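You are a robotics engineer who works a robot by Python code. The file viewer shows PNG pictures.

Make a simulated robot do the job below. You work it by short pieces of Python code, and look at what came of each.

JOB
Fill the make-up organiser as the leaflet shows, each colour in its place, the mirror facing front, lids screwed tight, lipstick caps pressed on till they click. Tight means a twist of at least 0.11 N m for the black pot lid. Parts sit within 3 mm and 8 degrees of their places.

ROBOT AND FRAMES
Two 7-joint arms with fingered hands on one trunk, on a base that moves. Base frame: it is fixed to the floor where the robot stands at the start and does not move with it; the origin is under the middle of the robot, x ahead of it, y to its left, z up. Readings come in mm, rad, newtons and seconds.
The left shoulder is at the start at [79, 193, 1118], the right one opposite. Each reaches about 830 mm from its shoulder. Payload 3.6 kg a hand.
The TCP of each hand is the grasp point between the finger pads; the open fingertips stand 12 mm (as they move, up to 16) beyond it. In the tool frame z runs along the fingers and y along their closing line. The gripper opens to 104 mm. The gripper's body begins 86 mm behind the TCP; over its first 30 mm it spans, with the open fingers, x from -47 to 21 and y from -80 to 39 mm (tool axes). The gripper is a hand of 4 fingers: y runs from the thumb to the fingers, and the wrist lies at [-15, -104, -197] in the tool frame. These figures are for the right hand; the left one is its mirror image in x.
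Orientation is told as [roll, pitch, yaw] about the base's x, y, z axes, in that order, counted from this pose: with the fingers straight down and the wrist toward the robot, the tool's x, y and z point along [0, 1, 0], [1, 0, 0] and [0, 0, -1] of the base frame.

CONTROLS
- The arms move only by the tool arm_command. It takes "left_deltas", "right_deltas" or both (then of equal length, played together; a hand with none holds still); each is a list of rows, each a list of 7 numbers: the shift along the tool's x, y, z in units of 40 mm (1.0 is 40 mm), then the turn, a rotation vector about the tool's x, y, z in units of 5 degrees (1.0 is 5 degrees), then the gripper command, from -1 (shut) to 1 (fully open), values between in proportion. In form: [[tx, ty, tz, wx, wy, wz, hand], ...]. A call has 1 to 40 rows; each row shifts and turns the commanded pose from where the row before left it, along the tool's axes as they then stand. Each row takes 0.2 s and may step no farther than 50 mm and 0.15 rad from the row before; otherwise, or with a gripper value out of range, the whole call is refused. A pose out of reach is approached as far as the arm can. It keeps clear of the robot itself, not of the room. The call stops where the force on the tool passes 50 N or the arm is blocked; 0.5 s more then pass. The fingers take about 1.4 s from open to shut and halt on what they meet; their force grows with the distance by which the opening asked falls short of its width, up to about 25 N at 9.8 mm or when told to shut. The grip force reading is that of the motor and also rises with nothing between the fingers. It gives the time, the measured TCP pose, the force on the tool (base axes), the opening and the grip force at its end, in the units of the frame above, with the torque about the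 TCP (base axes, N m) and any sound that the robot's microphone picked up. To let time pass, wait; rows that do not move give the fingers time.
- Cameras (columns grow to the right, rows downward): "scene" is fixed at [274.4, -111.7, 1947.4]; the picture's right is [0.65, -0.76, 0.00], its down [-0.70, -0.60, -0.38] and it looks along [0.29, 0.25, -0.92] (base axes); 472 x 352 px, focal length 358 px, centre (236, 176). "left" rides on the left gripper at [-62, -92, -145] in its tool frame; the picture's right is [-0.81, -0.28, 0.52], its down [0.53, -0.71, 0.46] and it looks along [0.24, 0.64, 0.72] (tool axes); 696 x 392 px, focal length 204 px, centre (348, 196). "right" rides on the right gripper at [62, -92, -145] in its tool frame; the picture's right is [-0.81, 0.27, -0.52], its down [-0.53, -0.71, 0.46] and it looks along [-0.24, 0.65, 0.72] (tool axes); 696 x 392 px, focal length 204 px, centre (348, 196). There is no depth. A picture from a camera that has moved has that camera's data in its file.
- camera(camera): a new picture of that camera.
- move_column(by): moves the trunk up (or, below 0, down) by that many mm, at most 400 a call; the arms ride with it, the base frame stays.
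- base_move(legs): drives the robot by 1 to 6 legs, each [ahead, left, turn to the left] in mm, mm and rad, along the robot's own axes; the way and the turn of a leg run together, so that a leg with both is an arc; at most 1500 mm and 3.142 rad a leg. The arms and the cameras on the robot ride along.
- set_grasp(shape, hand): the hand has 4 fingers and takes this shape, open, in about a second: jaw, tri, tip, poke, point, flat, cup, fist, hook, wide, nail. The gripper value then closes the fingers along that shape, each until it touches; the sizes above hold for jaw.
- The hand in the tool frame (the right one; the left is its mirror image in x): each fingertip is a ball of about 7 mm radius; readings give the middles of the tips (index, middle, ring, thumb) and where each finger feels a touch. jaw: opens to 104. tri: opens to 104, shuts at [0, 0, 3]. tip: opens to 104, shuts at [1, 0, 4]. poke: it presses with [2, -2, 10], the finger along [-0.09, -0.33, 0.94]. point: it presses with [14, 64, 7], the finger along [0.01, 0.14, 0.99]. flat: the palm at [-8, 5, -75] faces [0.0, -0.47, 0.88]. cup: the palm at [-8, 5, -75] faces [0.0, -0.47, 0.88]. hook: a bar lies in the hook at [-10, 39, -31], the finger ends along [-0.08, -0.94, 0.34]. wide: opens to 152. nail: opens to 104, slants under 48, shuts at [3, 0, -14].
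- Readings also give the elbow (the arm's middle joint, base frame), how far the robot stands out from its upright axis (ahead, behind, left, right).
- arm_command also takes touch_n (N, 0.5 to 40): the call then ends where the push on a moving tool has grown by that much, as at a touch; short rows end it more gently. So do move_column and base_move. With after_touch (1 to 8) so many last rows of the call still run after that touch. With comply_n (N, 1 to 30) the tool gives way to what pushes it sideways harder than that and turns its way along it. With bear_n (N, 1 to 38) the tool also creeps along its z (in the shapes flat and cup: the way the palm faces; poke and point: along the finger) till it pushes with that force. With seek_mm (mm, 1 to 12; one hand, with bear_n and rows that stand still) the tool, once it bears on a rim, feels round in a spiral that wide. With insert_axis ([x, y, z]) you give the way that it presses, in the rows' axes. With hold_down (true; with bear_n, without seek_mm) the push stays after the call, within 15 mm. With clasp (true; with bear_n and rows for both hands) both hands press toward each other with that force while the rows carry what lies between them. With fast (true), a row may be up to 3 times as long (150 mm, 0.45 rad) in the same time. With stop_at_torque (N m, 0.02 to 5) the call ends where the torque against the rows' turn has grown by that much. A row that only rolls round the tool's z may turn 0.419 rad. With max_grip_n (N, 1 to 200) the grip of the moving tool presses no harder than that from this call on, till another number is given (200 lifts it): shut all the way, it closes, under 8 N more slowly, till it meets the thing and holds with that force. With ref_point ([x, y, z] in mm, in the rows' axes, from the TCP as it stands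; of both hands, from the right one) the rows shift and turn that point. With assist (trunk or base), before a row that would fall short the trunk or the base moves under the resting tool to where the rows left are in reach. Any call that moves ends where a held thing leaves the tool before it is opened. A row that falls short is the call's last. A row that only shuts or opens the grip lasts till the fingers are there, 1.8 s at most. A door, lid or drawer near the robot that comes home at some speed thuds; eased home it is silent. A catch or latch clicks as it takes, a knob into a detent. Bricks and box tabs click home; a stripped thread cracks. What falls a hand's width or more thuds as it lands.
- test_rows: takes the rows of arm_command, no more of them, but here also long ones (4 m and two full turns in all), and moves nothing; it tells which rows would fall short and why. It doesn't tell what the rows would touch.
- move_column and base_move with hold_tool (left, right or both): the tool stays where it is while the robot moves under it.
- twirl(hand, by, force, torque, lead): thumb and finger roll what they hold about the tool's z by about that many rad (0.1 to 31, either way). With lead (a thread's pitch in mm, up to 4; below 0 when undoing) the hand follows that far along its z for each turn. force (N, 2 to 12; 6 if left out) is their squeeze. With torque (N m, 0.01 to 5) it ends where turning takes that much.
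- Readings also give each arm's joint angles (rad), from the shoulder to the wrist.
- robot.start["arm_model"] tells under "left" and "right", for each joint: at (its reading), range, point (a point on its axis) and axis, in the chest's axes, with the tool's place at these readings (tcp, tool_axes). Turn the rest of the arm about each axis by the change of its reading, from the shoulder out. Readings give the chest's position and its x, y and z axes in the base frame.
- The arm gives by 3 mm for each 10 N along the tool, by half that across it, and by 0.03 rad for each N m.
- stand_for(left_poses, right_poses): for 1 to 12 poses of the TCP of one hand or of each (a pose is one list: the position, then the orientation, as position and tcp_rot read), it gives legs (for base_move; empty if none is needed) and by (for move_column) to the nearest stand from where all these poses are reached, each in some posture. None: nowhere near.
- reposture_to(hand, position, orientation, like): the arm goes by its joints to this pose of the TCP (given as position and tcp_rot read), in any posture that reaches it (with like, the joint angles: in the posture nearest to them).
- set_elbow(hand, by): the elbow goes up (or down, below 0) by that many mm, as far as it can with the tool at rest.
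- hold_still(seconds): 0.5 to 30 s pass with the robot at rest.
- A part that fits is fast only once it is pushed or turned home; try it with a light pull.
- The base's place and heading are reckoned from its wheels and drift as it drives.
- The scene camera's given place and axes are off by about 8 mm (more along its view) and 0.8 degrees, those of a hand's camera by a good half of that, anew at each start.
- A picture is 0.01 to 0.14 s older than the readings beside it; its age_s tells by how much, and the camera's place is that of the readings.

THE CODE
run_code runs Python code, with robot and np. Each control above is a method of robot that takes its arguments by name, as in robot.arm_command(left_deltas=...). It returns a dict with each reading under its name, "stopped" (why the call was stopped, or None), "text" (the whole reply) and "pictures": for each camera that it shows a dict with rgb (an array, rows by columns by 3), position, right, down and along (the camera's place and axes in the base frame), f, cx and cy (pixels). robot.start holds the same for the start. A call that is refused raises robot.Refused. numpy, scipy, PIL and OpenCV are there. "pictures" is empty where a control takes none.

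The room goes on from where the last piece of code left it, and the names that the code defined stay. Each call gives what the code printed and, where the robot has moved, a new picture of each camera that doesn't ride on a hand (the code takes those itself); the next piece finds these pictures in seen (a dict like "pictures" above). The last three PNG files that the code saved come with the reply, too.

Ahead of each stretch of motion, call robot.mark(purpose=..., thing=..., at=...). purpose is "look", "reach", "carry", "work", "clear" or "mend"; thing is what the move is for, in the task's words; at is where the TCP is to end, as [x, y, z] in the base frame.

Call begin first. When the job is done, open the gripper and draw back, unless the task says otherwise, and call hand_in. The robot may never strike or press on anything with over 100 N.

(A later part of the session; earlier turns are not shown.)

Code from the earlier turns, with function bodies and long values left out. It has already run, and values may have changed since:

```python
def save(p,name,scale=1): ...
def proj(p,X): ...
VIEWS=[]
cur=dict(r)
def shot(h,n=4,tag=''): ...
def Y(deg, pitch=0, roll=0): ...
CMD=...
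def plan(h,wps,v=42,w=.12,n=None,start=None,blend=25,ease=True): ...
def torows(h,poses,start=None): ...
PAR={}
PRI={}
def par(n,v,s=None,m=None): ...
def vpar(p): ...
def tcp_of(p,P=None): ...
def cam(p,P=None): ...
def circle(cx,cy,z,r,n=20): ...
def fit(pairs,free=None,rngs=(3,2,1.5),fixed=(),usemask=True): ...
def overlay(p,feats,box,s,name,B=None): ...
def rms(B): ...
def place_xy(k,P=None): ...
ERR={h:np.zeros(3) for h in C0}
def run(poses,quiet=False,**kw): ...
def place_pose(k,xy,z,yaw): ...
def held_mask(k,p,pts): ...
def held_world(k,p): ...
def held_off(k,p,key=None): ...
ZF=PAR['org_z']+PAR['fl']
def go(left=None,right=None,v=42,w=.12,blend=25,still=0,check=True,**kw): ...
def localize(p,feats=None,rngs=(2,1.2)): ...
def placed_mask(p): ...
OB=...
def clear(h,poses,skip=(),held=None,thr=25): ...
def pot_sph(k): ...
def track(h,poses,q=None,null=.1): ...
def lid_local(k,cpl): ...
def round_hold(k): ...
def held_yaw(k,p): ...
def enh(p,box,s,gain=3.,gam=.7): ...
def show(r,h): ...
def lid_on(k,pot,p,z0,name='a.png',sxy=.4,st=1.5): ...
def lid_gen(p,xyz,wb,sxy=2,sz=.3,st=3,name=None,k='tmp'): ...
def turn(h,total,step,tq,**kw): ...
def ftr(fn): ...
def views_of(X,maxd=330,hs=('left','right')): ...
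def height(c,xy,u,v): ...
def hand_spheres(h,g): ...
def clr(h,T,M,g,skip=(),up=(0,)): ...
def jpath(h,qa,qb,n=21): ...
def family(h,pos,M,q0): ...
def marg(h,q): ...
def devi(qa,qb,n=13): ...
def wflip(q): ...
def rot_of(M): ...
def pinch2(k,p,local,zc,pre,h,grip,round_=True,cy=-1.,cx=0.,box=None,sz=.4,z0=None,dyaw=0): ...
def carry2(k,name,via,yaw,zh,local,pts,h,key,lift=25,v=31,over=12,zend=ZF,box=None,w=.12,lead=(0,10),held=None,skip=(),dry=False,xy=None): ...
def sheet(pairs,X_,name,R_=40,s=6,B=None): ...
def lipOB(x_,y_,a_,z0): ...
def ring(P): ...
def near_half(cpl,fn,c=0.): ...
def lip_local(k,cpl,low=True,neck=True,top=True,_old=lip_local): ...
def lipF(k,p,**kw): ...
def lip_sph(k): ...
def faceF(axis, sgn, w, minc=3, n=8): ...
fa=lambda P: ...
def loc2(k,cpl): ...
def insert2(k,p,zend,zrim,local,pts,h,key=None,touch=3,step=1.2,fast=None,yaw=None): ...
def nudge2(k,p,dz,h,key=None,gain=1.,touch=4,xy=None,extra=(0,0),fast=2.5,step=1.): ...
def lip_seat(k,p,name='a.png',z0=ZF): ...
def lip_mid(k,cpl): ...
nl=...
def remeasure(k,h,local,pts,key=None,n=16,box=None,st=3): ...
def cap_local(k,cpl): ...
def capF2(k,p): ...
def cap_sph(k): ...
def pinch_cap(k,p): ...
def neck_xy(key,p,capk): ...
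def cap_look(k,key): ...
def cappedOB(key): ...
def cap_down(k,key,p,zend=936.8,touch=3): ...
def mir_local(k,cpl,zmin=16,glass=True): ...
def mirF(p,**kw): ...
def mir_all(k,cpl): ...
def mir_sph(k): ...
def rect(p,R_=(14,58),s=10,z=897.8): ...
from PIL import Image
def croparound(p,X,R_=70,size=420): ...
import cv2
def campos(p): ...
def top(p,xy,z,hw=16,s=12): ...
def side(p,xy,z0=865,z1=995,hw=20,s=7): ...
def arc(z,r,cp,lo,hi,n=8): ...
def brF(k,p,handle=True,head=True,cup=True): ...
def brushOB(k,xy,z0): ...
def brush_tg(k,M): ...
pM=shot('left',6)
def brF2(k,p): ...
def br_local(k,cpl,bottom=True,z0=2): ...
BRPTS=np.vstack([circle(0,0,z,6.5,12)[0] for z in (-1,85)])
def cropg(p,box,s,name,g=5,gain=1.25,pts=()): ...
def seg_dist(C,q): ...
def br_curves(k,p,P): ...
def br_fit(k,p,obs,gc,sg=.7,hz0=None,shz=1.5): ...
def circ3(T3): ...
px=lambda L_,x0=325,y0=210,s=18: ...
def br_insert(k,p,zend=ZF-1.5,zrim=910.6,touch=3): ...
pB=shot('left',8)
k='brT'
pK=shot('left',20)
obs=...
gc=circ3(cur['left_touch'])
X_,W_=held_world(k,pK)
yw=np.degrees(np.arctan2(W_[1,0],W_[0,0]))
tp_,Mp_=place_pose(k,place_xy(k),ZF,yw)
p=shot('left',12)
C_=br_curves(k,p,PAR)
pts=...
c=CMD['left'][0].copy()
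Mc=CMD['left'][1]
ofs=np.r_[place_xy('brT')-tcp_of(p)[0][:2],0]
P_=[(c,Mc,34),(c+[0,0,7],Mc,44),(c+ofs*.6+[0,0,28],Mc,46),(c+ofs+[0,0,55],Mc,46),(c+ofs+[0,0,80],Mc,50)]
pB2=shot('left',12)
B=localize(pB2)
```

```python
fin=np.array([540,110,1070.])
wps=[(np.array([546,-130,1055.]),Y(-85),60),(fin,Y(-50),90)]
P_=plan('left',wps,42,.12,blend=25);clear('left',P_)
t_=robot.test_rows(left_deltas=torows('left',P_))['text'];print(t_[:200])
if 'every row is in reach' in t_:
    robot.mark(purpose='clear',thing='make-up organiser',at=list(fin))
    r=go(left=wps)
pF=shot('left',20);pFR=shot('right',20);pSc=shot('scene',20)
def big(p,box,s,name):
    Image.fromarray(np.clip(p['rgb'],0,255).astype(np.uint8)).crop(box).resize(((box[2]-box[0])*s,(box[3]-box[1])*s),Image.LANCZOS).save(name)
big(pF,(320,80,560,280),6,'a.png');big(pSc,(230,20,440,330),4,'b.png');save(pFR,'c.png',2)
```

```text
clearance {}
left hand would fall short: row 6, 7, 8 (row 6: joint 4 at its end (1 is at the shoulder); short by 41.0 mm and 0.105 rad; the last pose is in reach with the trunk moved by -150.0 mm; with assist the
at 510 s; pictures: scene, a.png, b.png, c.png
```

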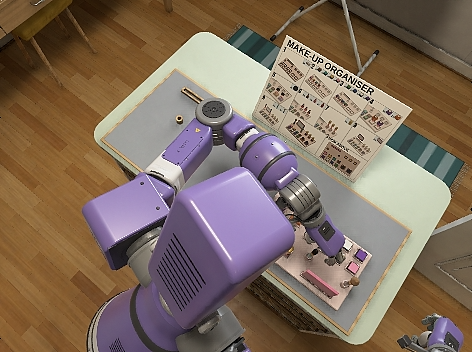

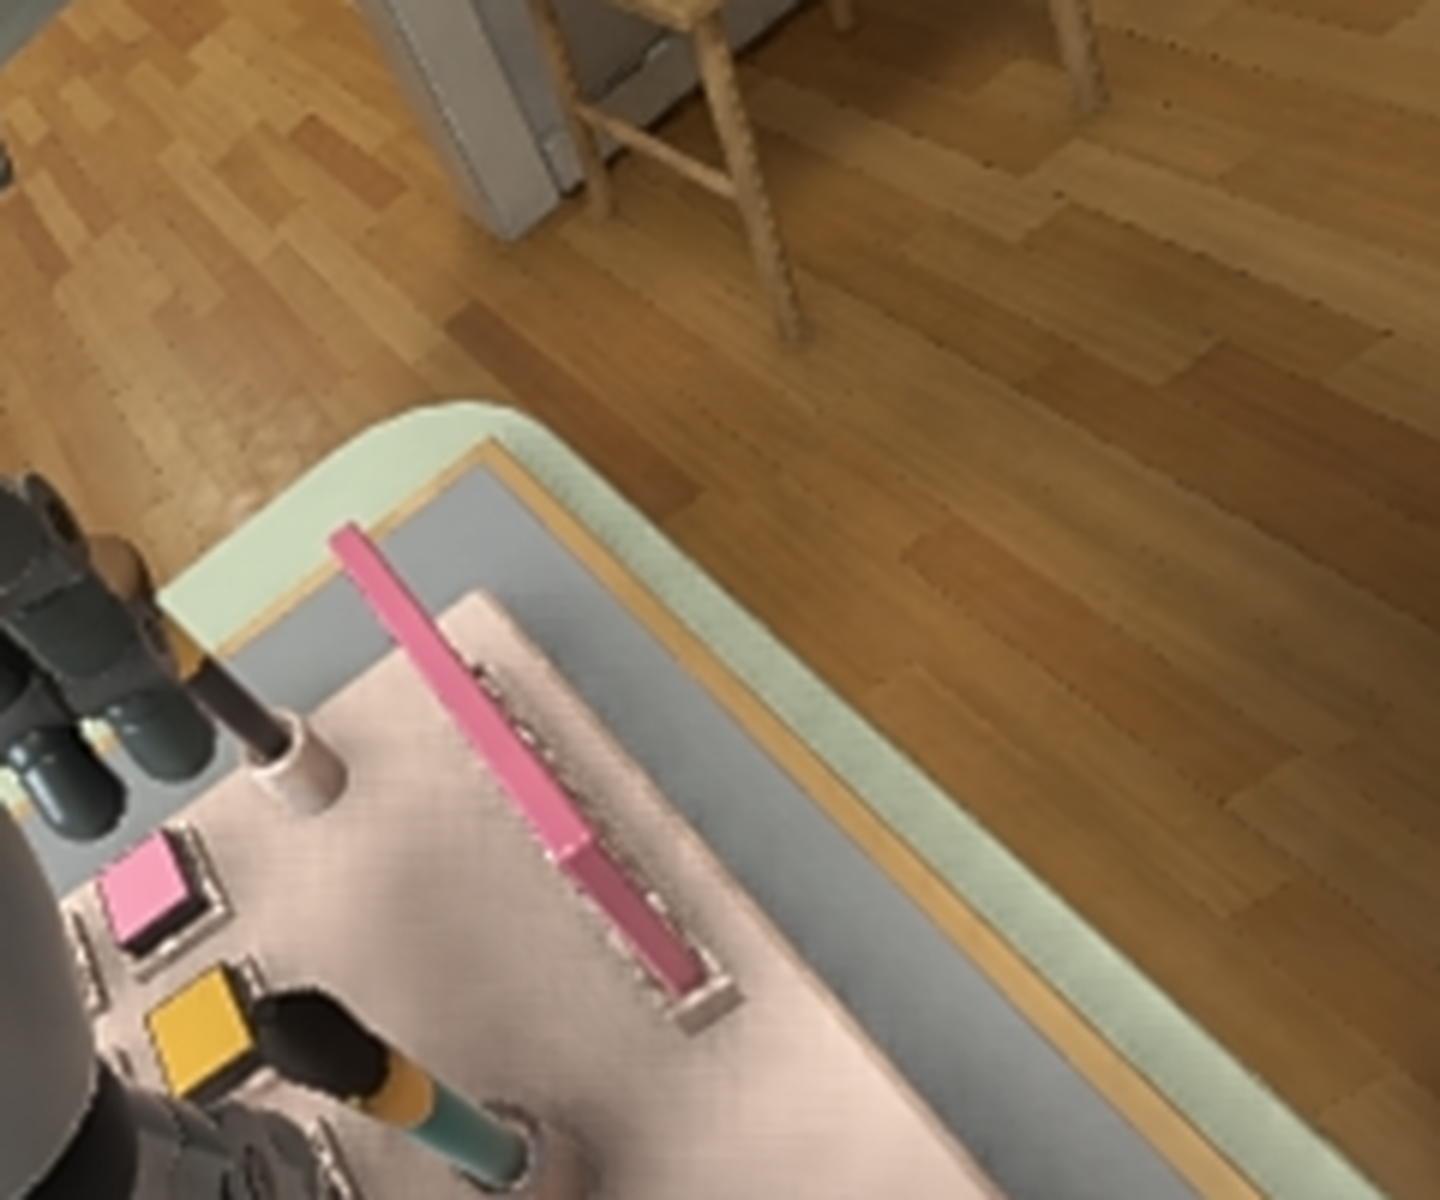

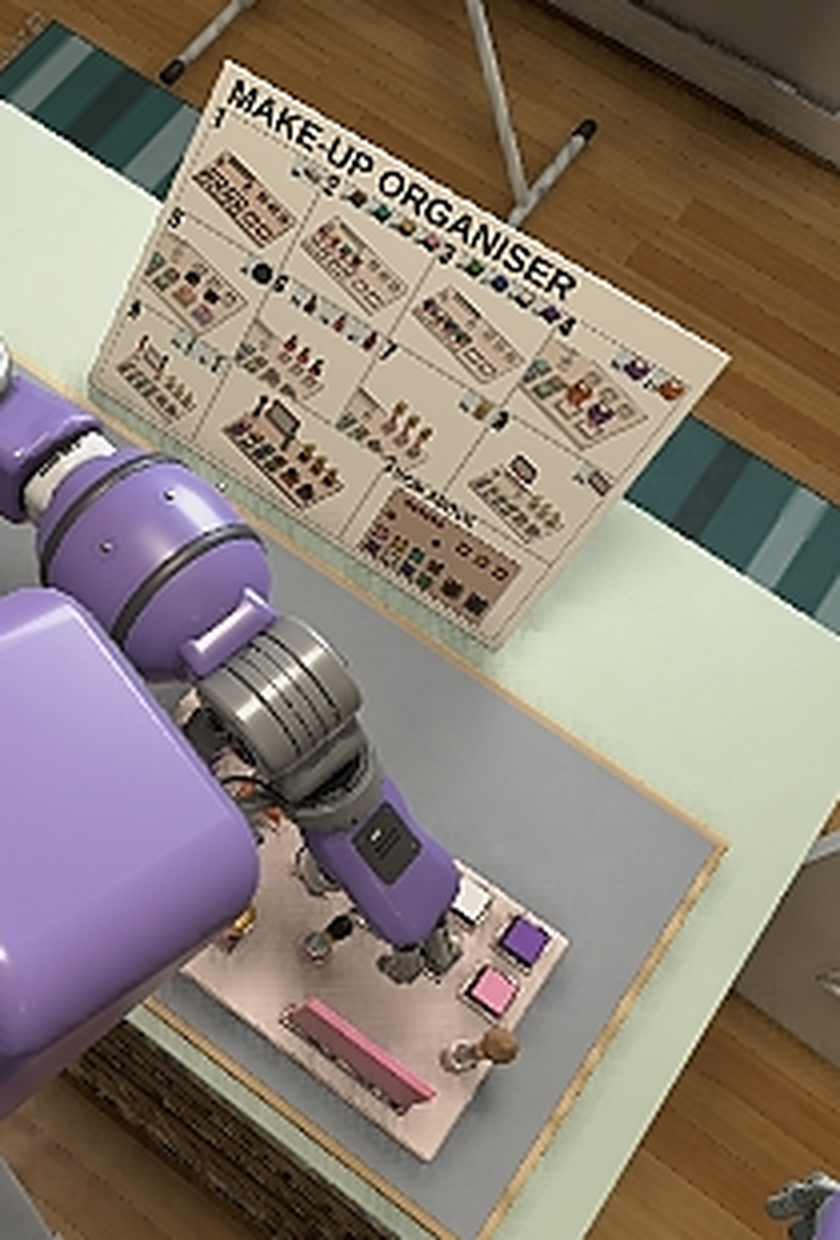

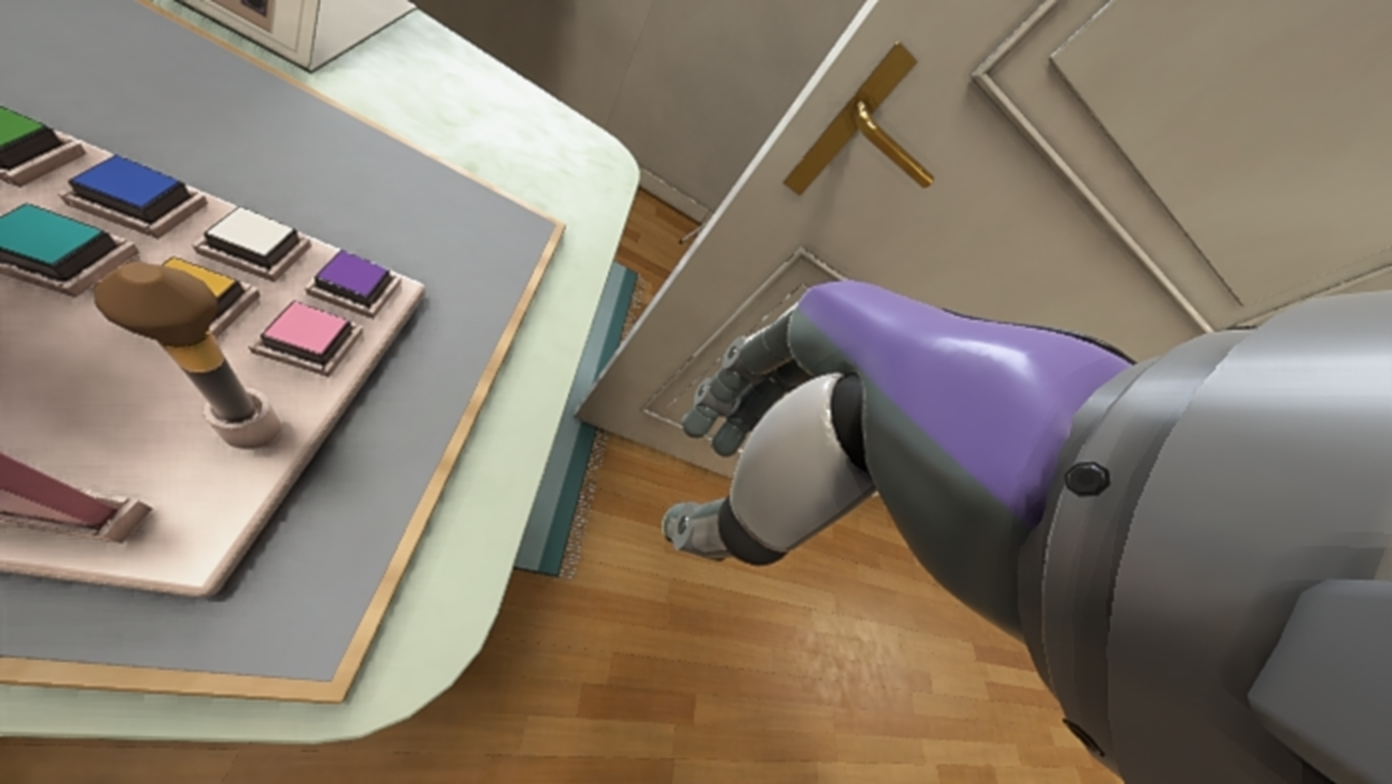

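```python
done=False
for fin,yw in (([630,110,1055.],-70),([630,110,1050.],-85),([640,120,1045.],-100)):
    fin=np.array(fin);wps=[(np.array([566,-130,1048.]),Y(-92),60),(fin,Y(yw),90)]
    P_=plan('left',wps,42,.12,blend=25)
    t_=robot.test_rows(left_deltas=torows('left',P_))['text'];print(t_[:120])
    if 'every row is in reach' in t_:
        clear('left',P_);done=True;break
if done:
    robot.mark(purpose='clear',thing='make-up organiser',at=list(fin))
    r=go(left=wps)
    pF=shot('left',20);pSc=shot('scene',20)
    big(pF,(320,80,560,280),6,'a.png');big(pSc,(250,170,400,320),8,'b.png')
```

```text
every row is in reach
left fingertips at the last pose, as now bent (base frame): [[634.0, 77.0, 1048.0], [651.0, 83.0, 
clearance {}
t 512.1 stopped None
 left pos [ 631.8  111.6 1052.7] err [ 1.8  1.6 -2.3] rot_err [ 0.   -0.   -0.07] yaw -70.1 F [-0.2, 0.1, 0.3] Tq [0.03, 0.01, 0.0] w 91.4 gf 0.1 q [ 1.69  1.46 -1.17  2.22  1.76 -1.05 -0.24] elbow [ 435.  443. 1215.]
  | left joints allow a turn about the tool's z of: [3.142, -0.873]
at 512 s; pictures: scene, a.png, b.png
```

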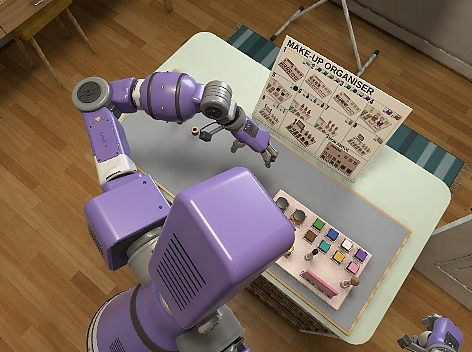

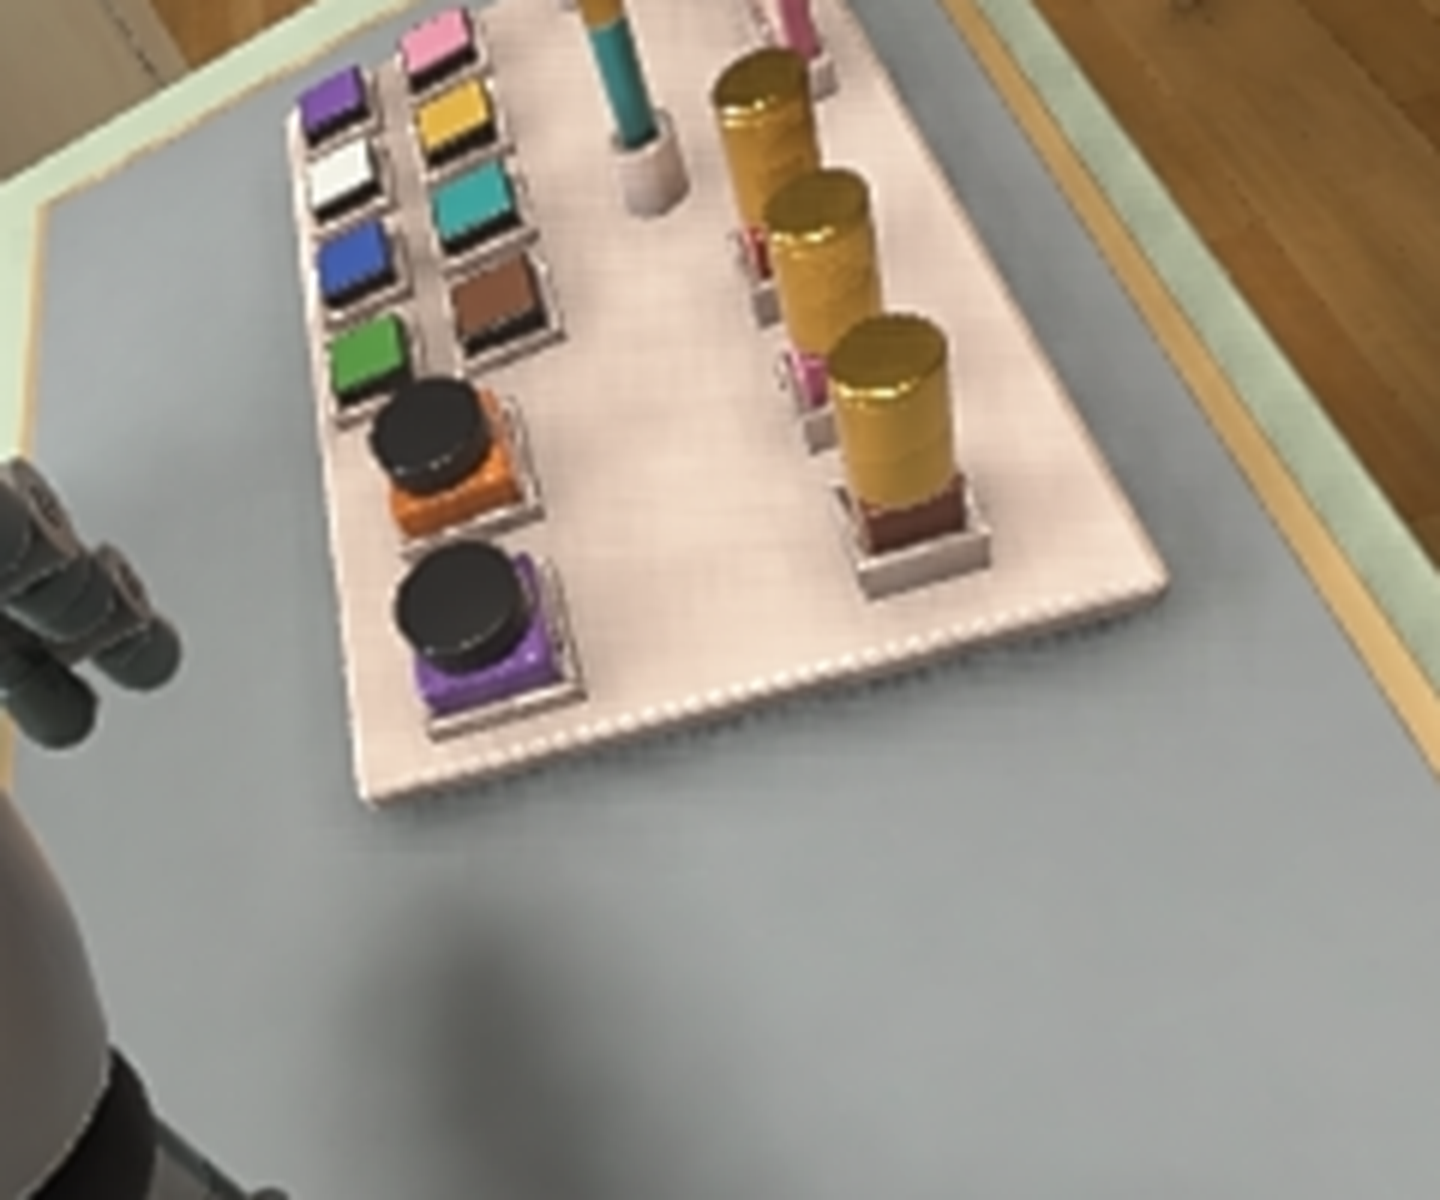

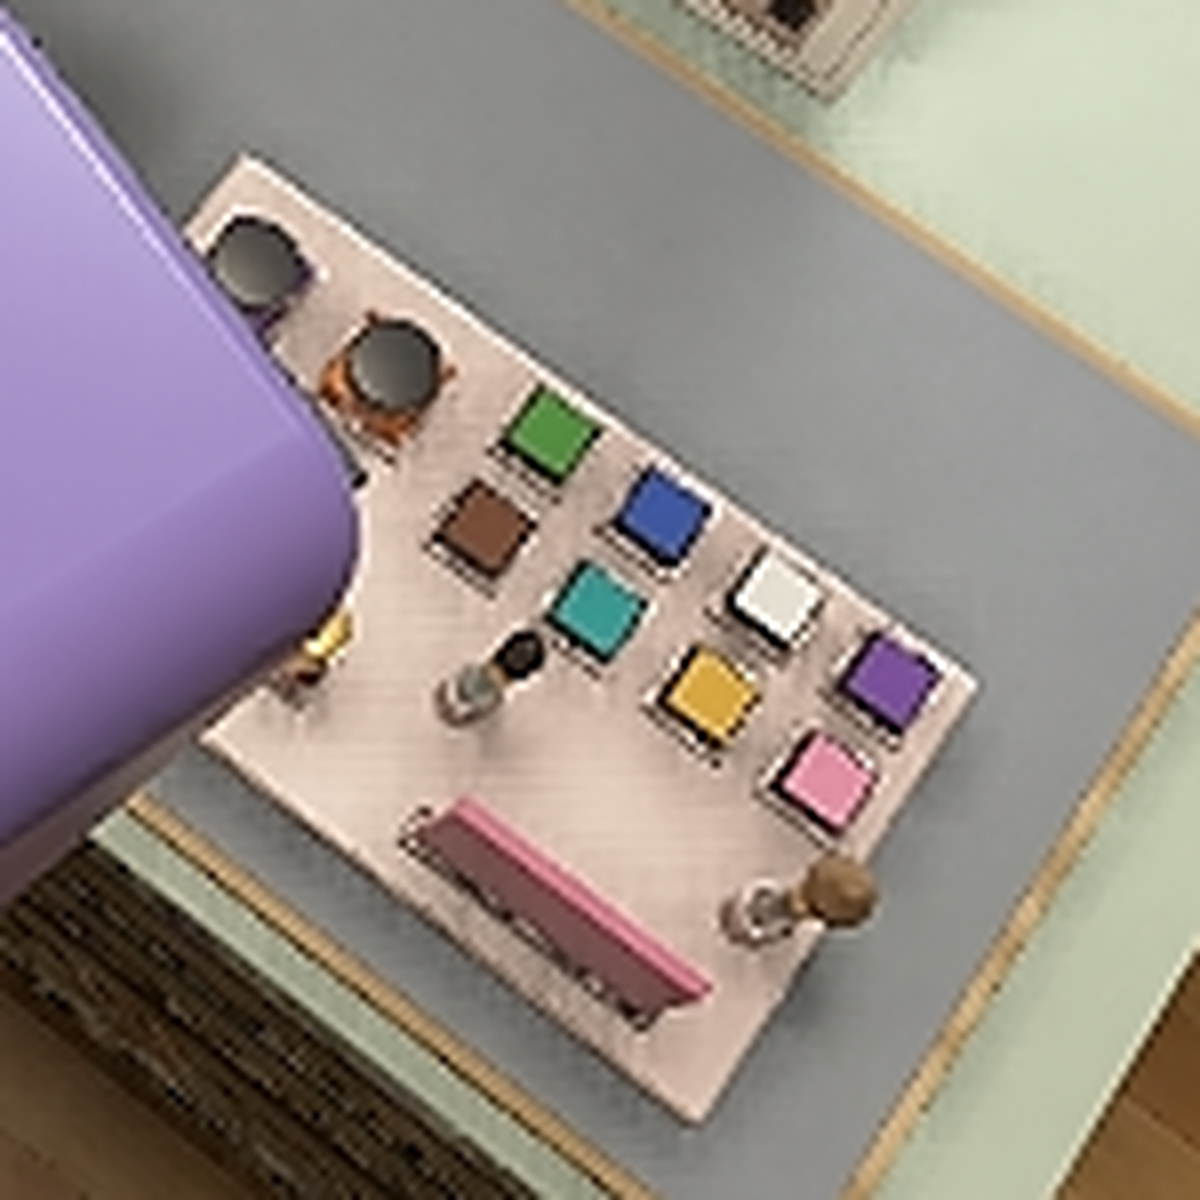

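```python
o=np.array([850.7,-160.8,864.9]);n_=np.array(nl,float);print(n_)
eu=np.cross([0,0,1.],n_);eu/=np.linalg.norm(eu)
if eu[1]<0: eu=-eu
ev_=np.cross(n_,eu);ev_*=np.sign(ev_[2])
def leaf(p,a0,a1,b0,b1,s=4):
    bb,aa=np.meshgrid(np.arange(b1,b0,-1/s),np.arange(a1,a0,-1/s),indexing='ij');X=o+aa[...,None]*eu+bb[...,None]*ev_
    uv=proj(cam(p),X.reshape(-1,3)).reshape(*X.shape[:2],2).astype(np.float32)
    return np.clip(cv2.remap(p['rgb'].astype(np.float32),uv[...,0]-.5,uv[...,1]-.5,cv2.INTER_CUBIC),0,255).astype(np.uint8)
best={}
for nm,a in (('above',75),('final',225),('s9',365)):
    X=o+a*eu+55*ev_;sc=[]
    for p_ in VIEWS:
        if p_['h']=='scene': continue
        c_=cam(p_);d=X-c_['position'];z=d@c_['along']
        if z<30: continue
        uv=proj(c_,np.array([X,X+eu*10,X+ev_*10]));u,v=uv[0]
        if not(40<u<656 and 30<v<362): continue
        if (p_['h']=='left' and u<360 and v>120) or (p_['h']=='right' and u>336 and v>120): continue
        sc.append((np.linalg.svd((uv[1:]-uv[0])/10)[1].min(),p_['id']))
    best[nm]=sorted(sc)[::-1][:3];print(nm,[(round(a,2),b) for a,b in best[nm]])
ims=[leaf(VIEWS[best['above'][0][1]],0,150,0,115,5),leaf(VIEWS[best['final'][0][1]],150,310,0,115,5)]
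im2=leaf(VIEWS[best['s9'][0][1]],300,430,0,115,5)
top_=np.concatenate(ims[::-1],1);pad=np.zeros((im2.shape[0],top_.shape[1],3),np.uint8);pad[:,:im2.shape[1]]=im2
Image.fromarray(np.concatenate([top_,pad],0)).save('leaf.png')
k='mirror'
for n,v,s_ in (('x',place_xy(k)[0],2),('y',place_xy(k)[1],2),('z',ZF,2),('rx',0,2),('ry',0,2)): par('mirror_p'+n,v,s_)
PRI['mirror_pa']=(PAR['mirror_pa'],3)
prs=[(p_,F) for p_ in (pM,pB,pB2) for F in mirF(p_)]
B,sd=fit(prs,free=['mirror_p'+n for n in('x','y','z','a','rx','ry')],rngs=(2,1.5,1.2),usemask=False)
print({n:round(float(PAR['mirror_p'+n]),2) for n in('x','y','z','a','rx','ry')},place_xy(k),PAR['org_a'])
overlay(pB,mirF(pB),(400,210,570,340),7,'a.png',B)
```

```text
[-0.87 -0.03  0.5 ]
above [(np.float64(1.0), 13), (np.float64(0.99), 15), (np.float64(0.83), 11)]
final [(np.float64(1.04), 115), (np.float64(1.04), 114), (np.float64(0.73), 122)]
s9 [(np.float64(0.97), 167), (np.float64(0.97), 168), (np.float64(0.87), 169)]
{'x': 502.38, 'y': -249.85, 'z': 884.61, 'a': 2.33, 'rx': -0.47, 'ry': -0.32} [ 503.13 -250.1 ] 2.0820056381541217
at 512 s; pictures: leaf.png, a.png
```

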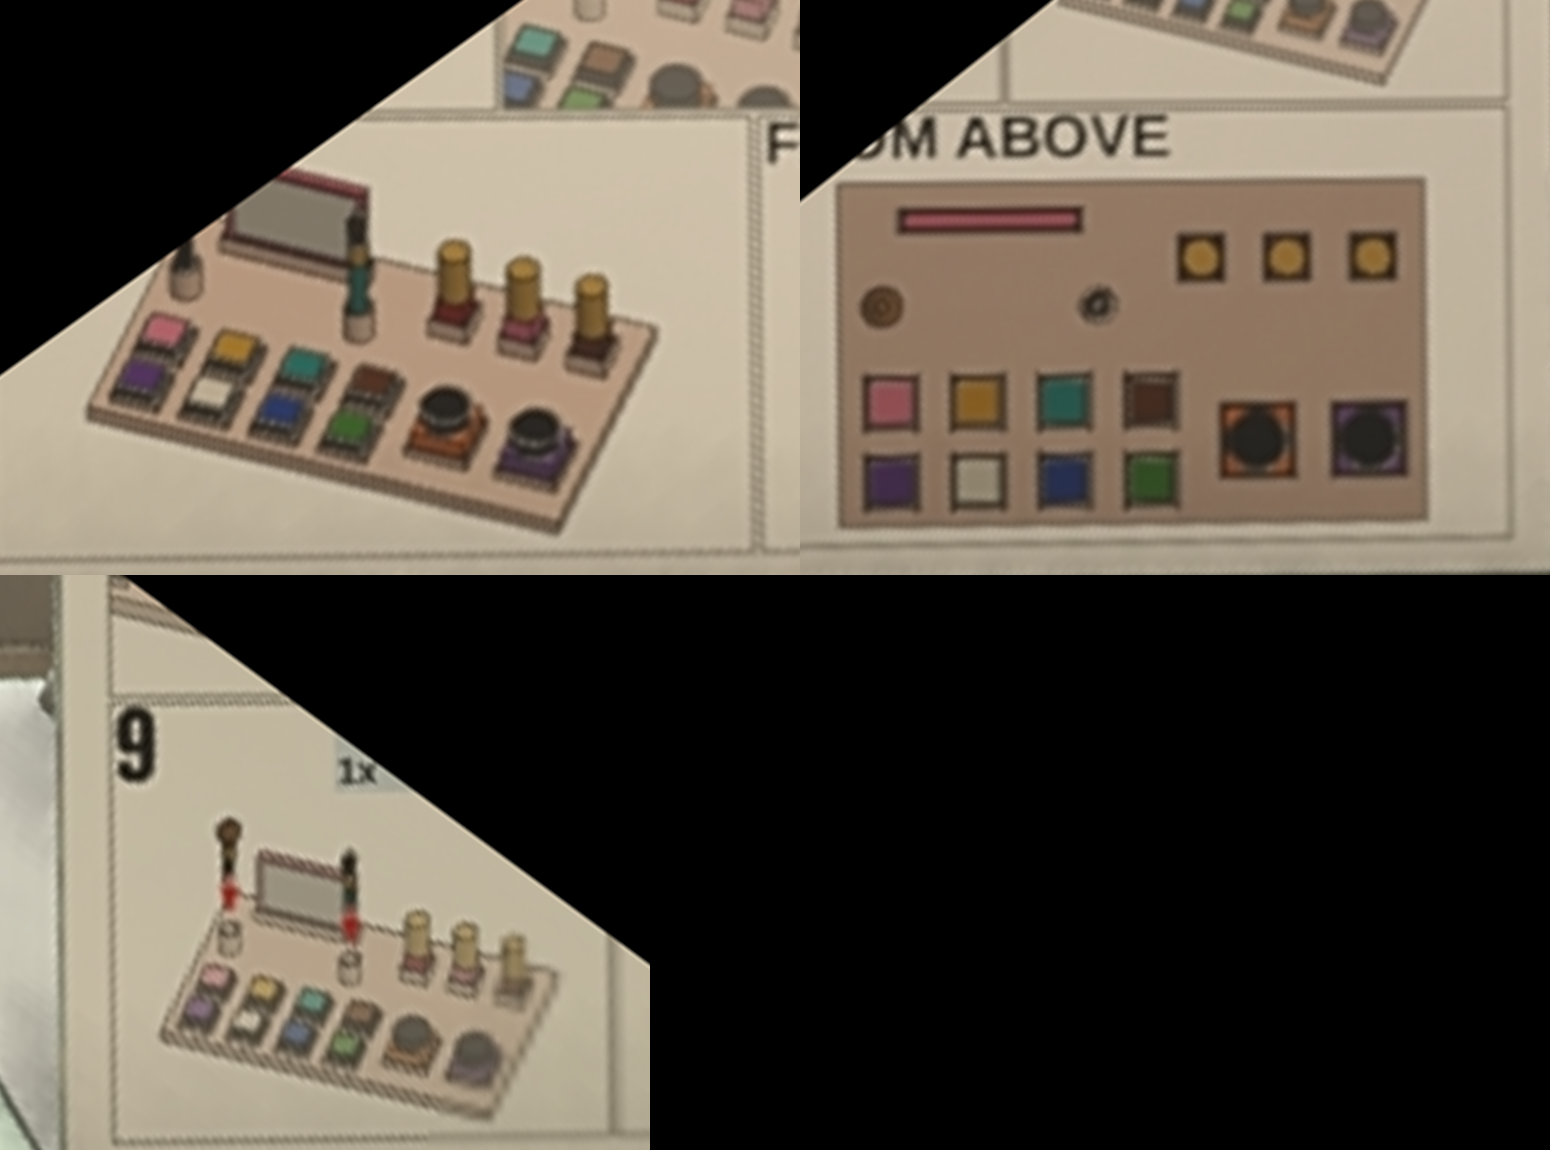

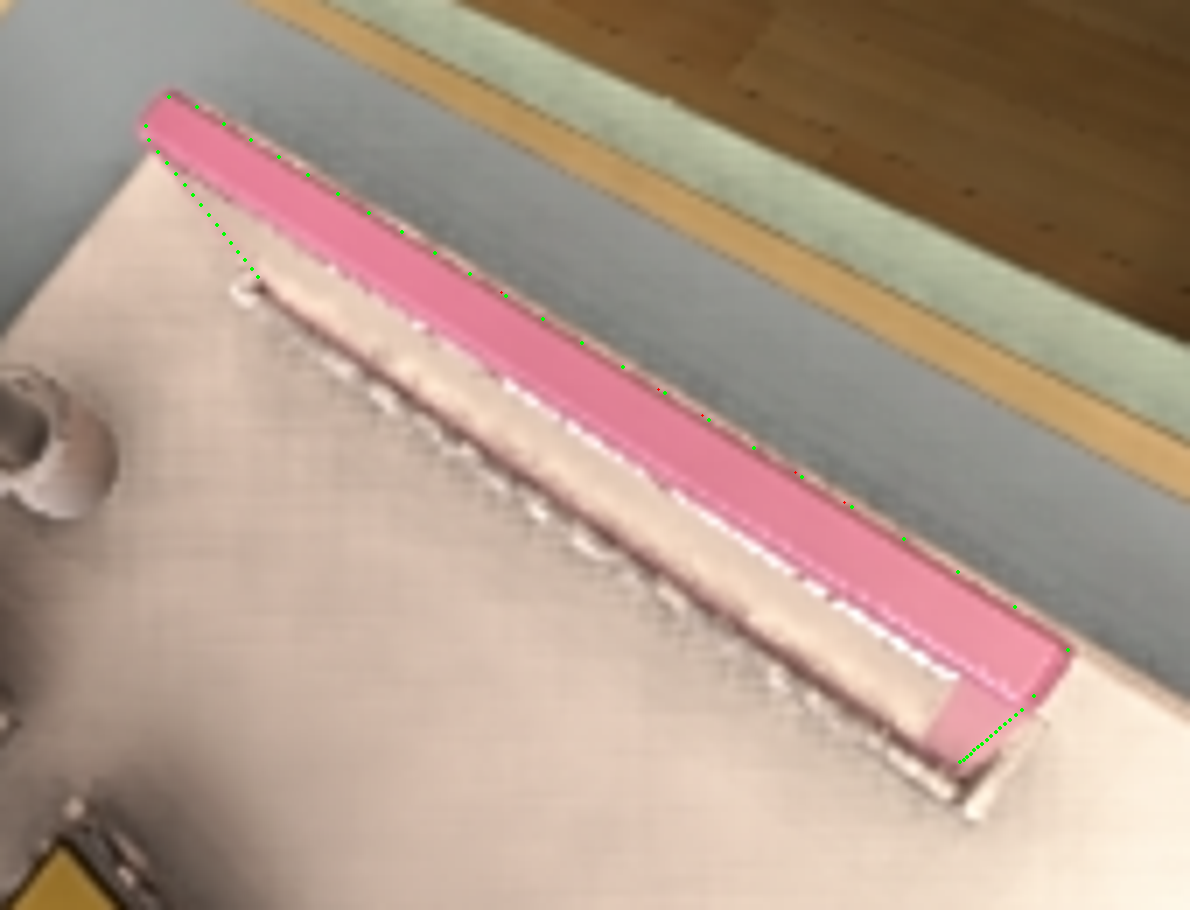

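Request:
hand_in()

```text
Handed in.
```

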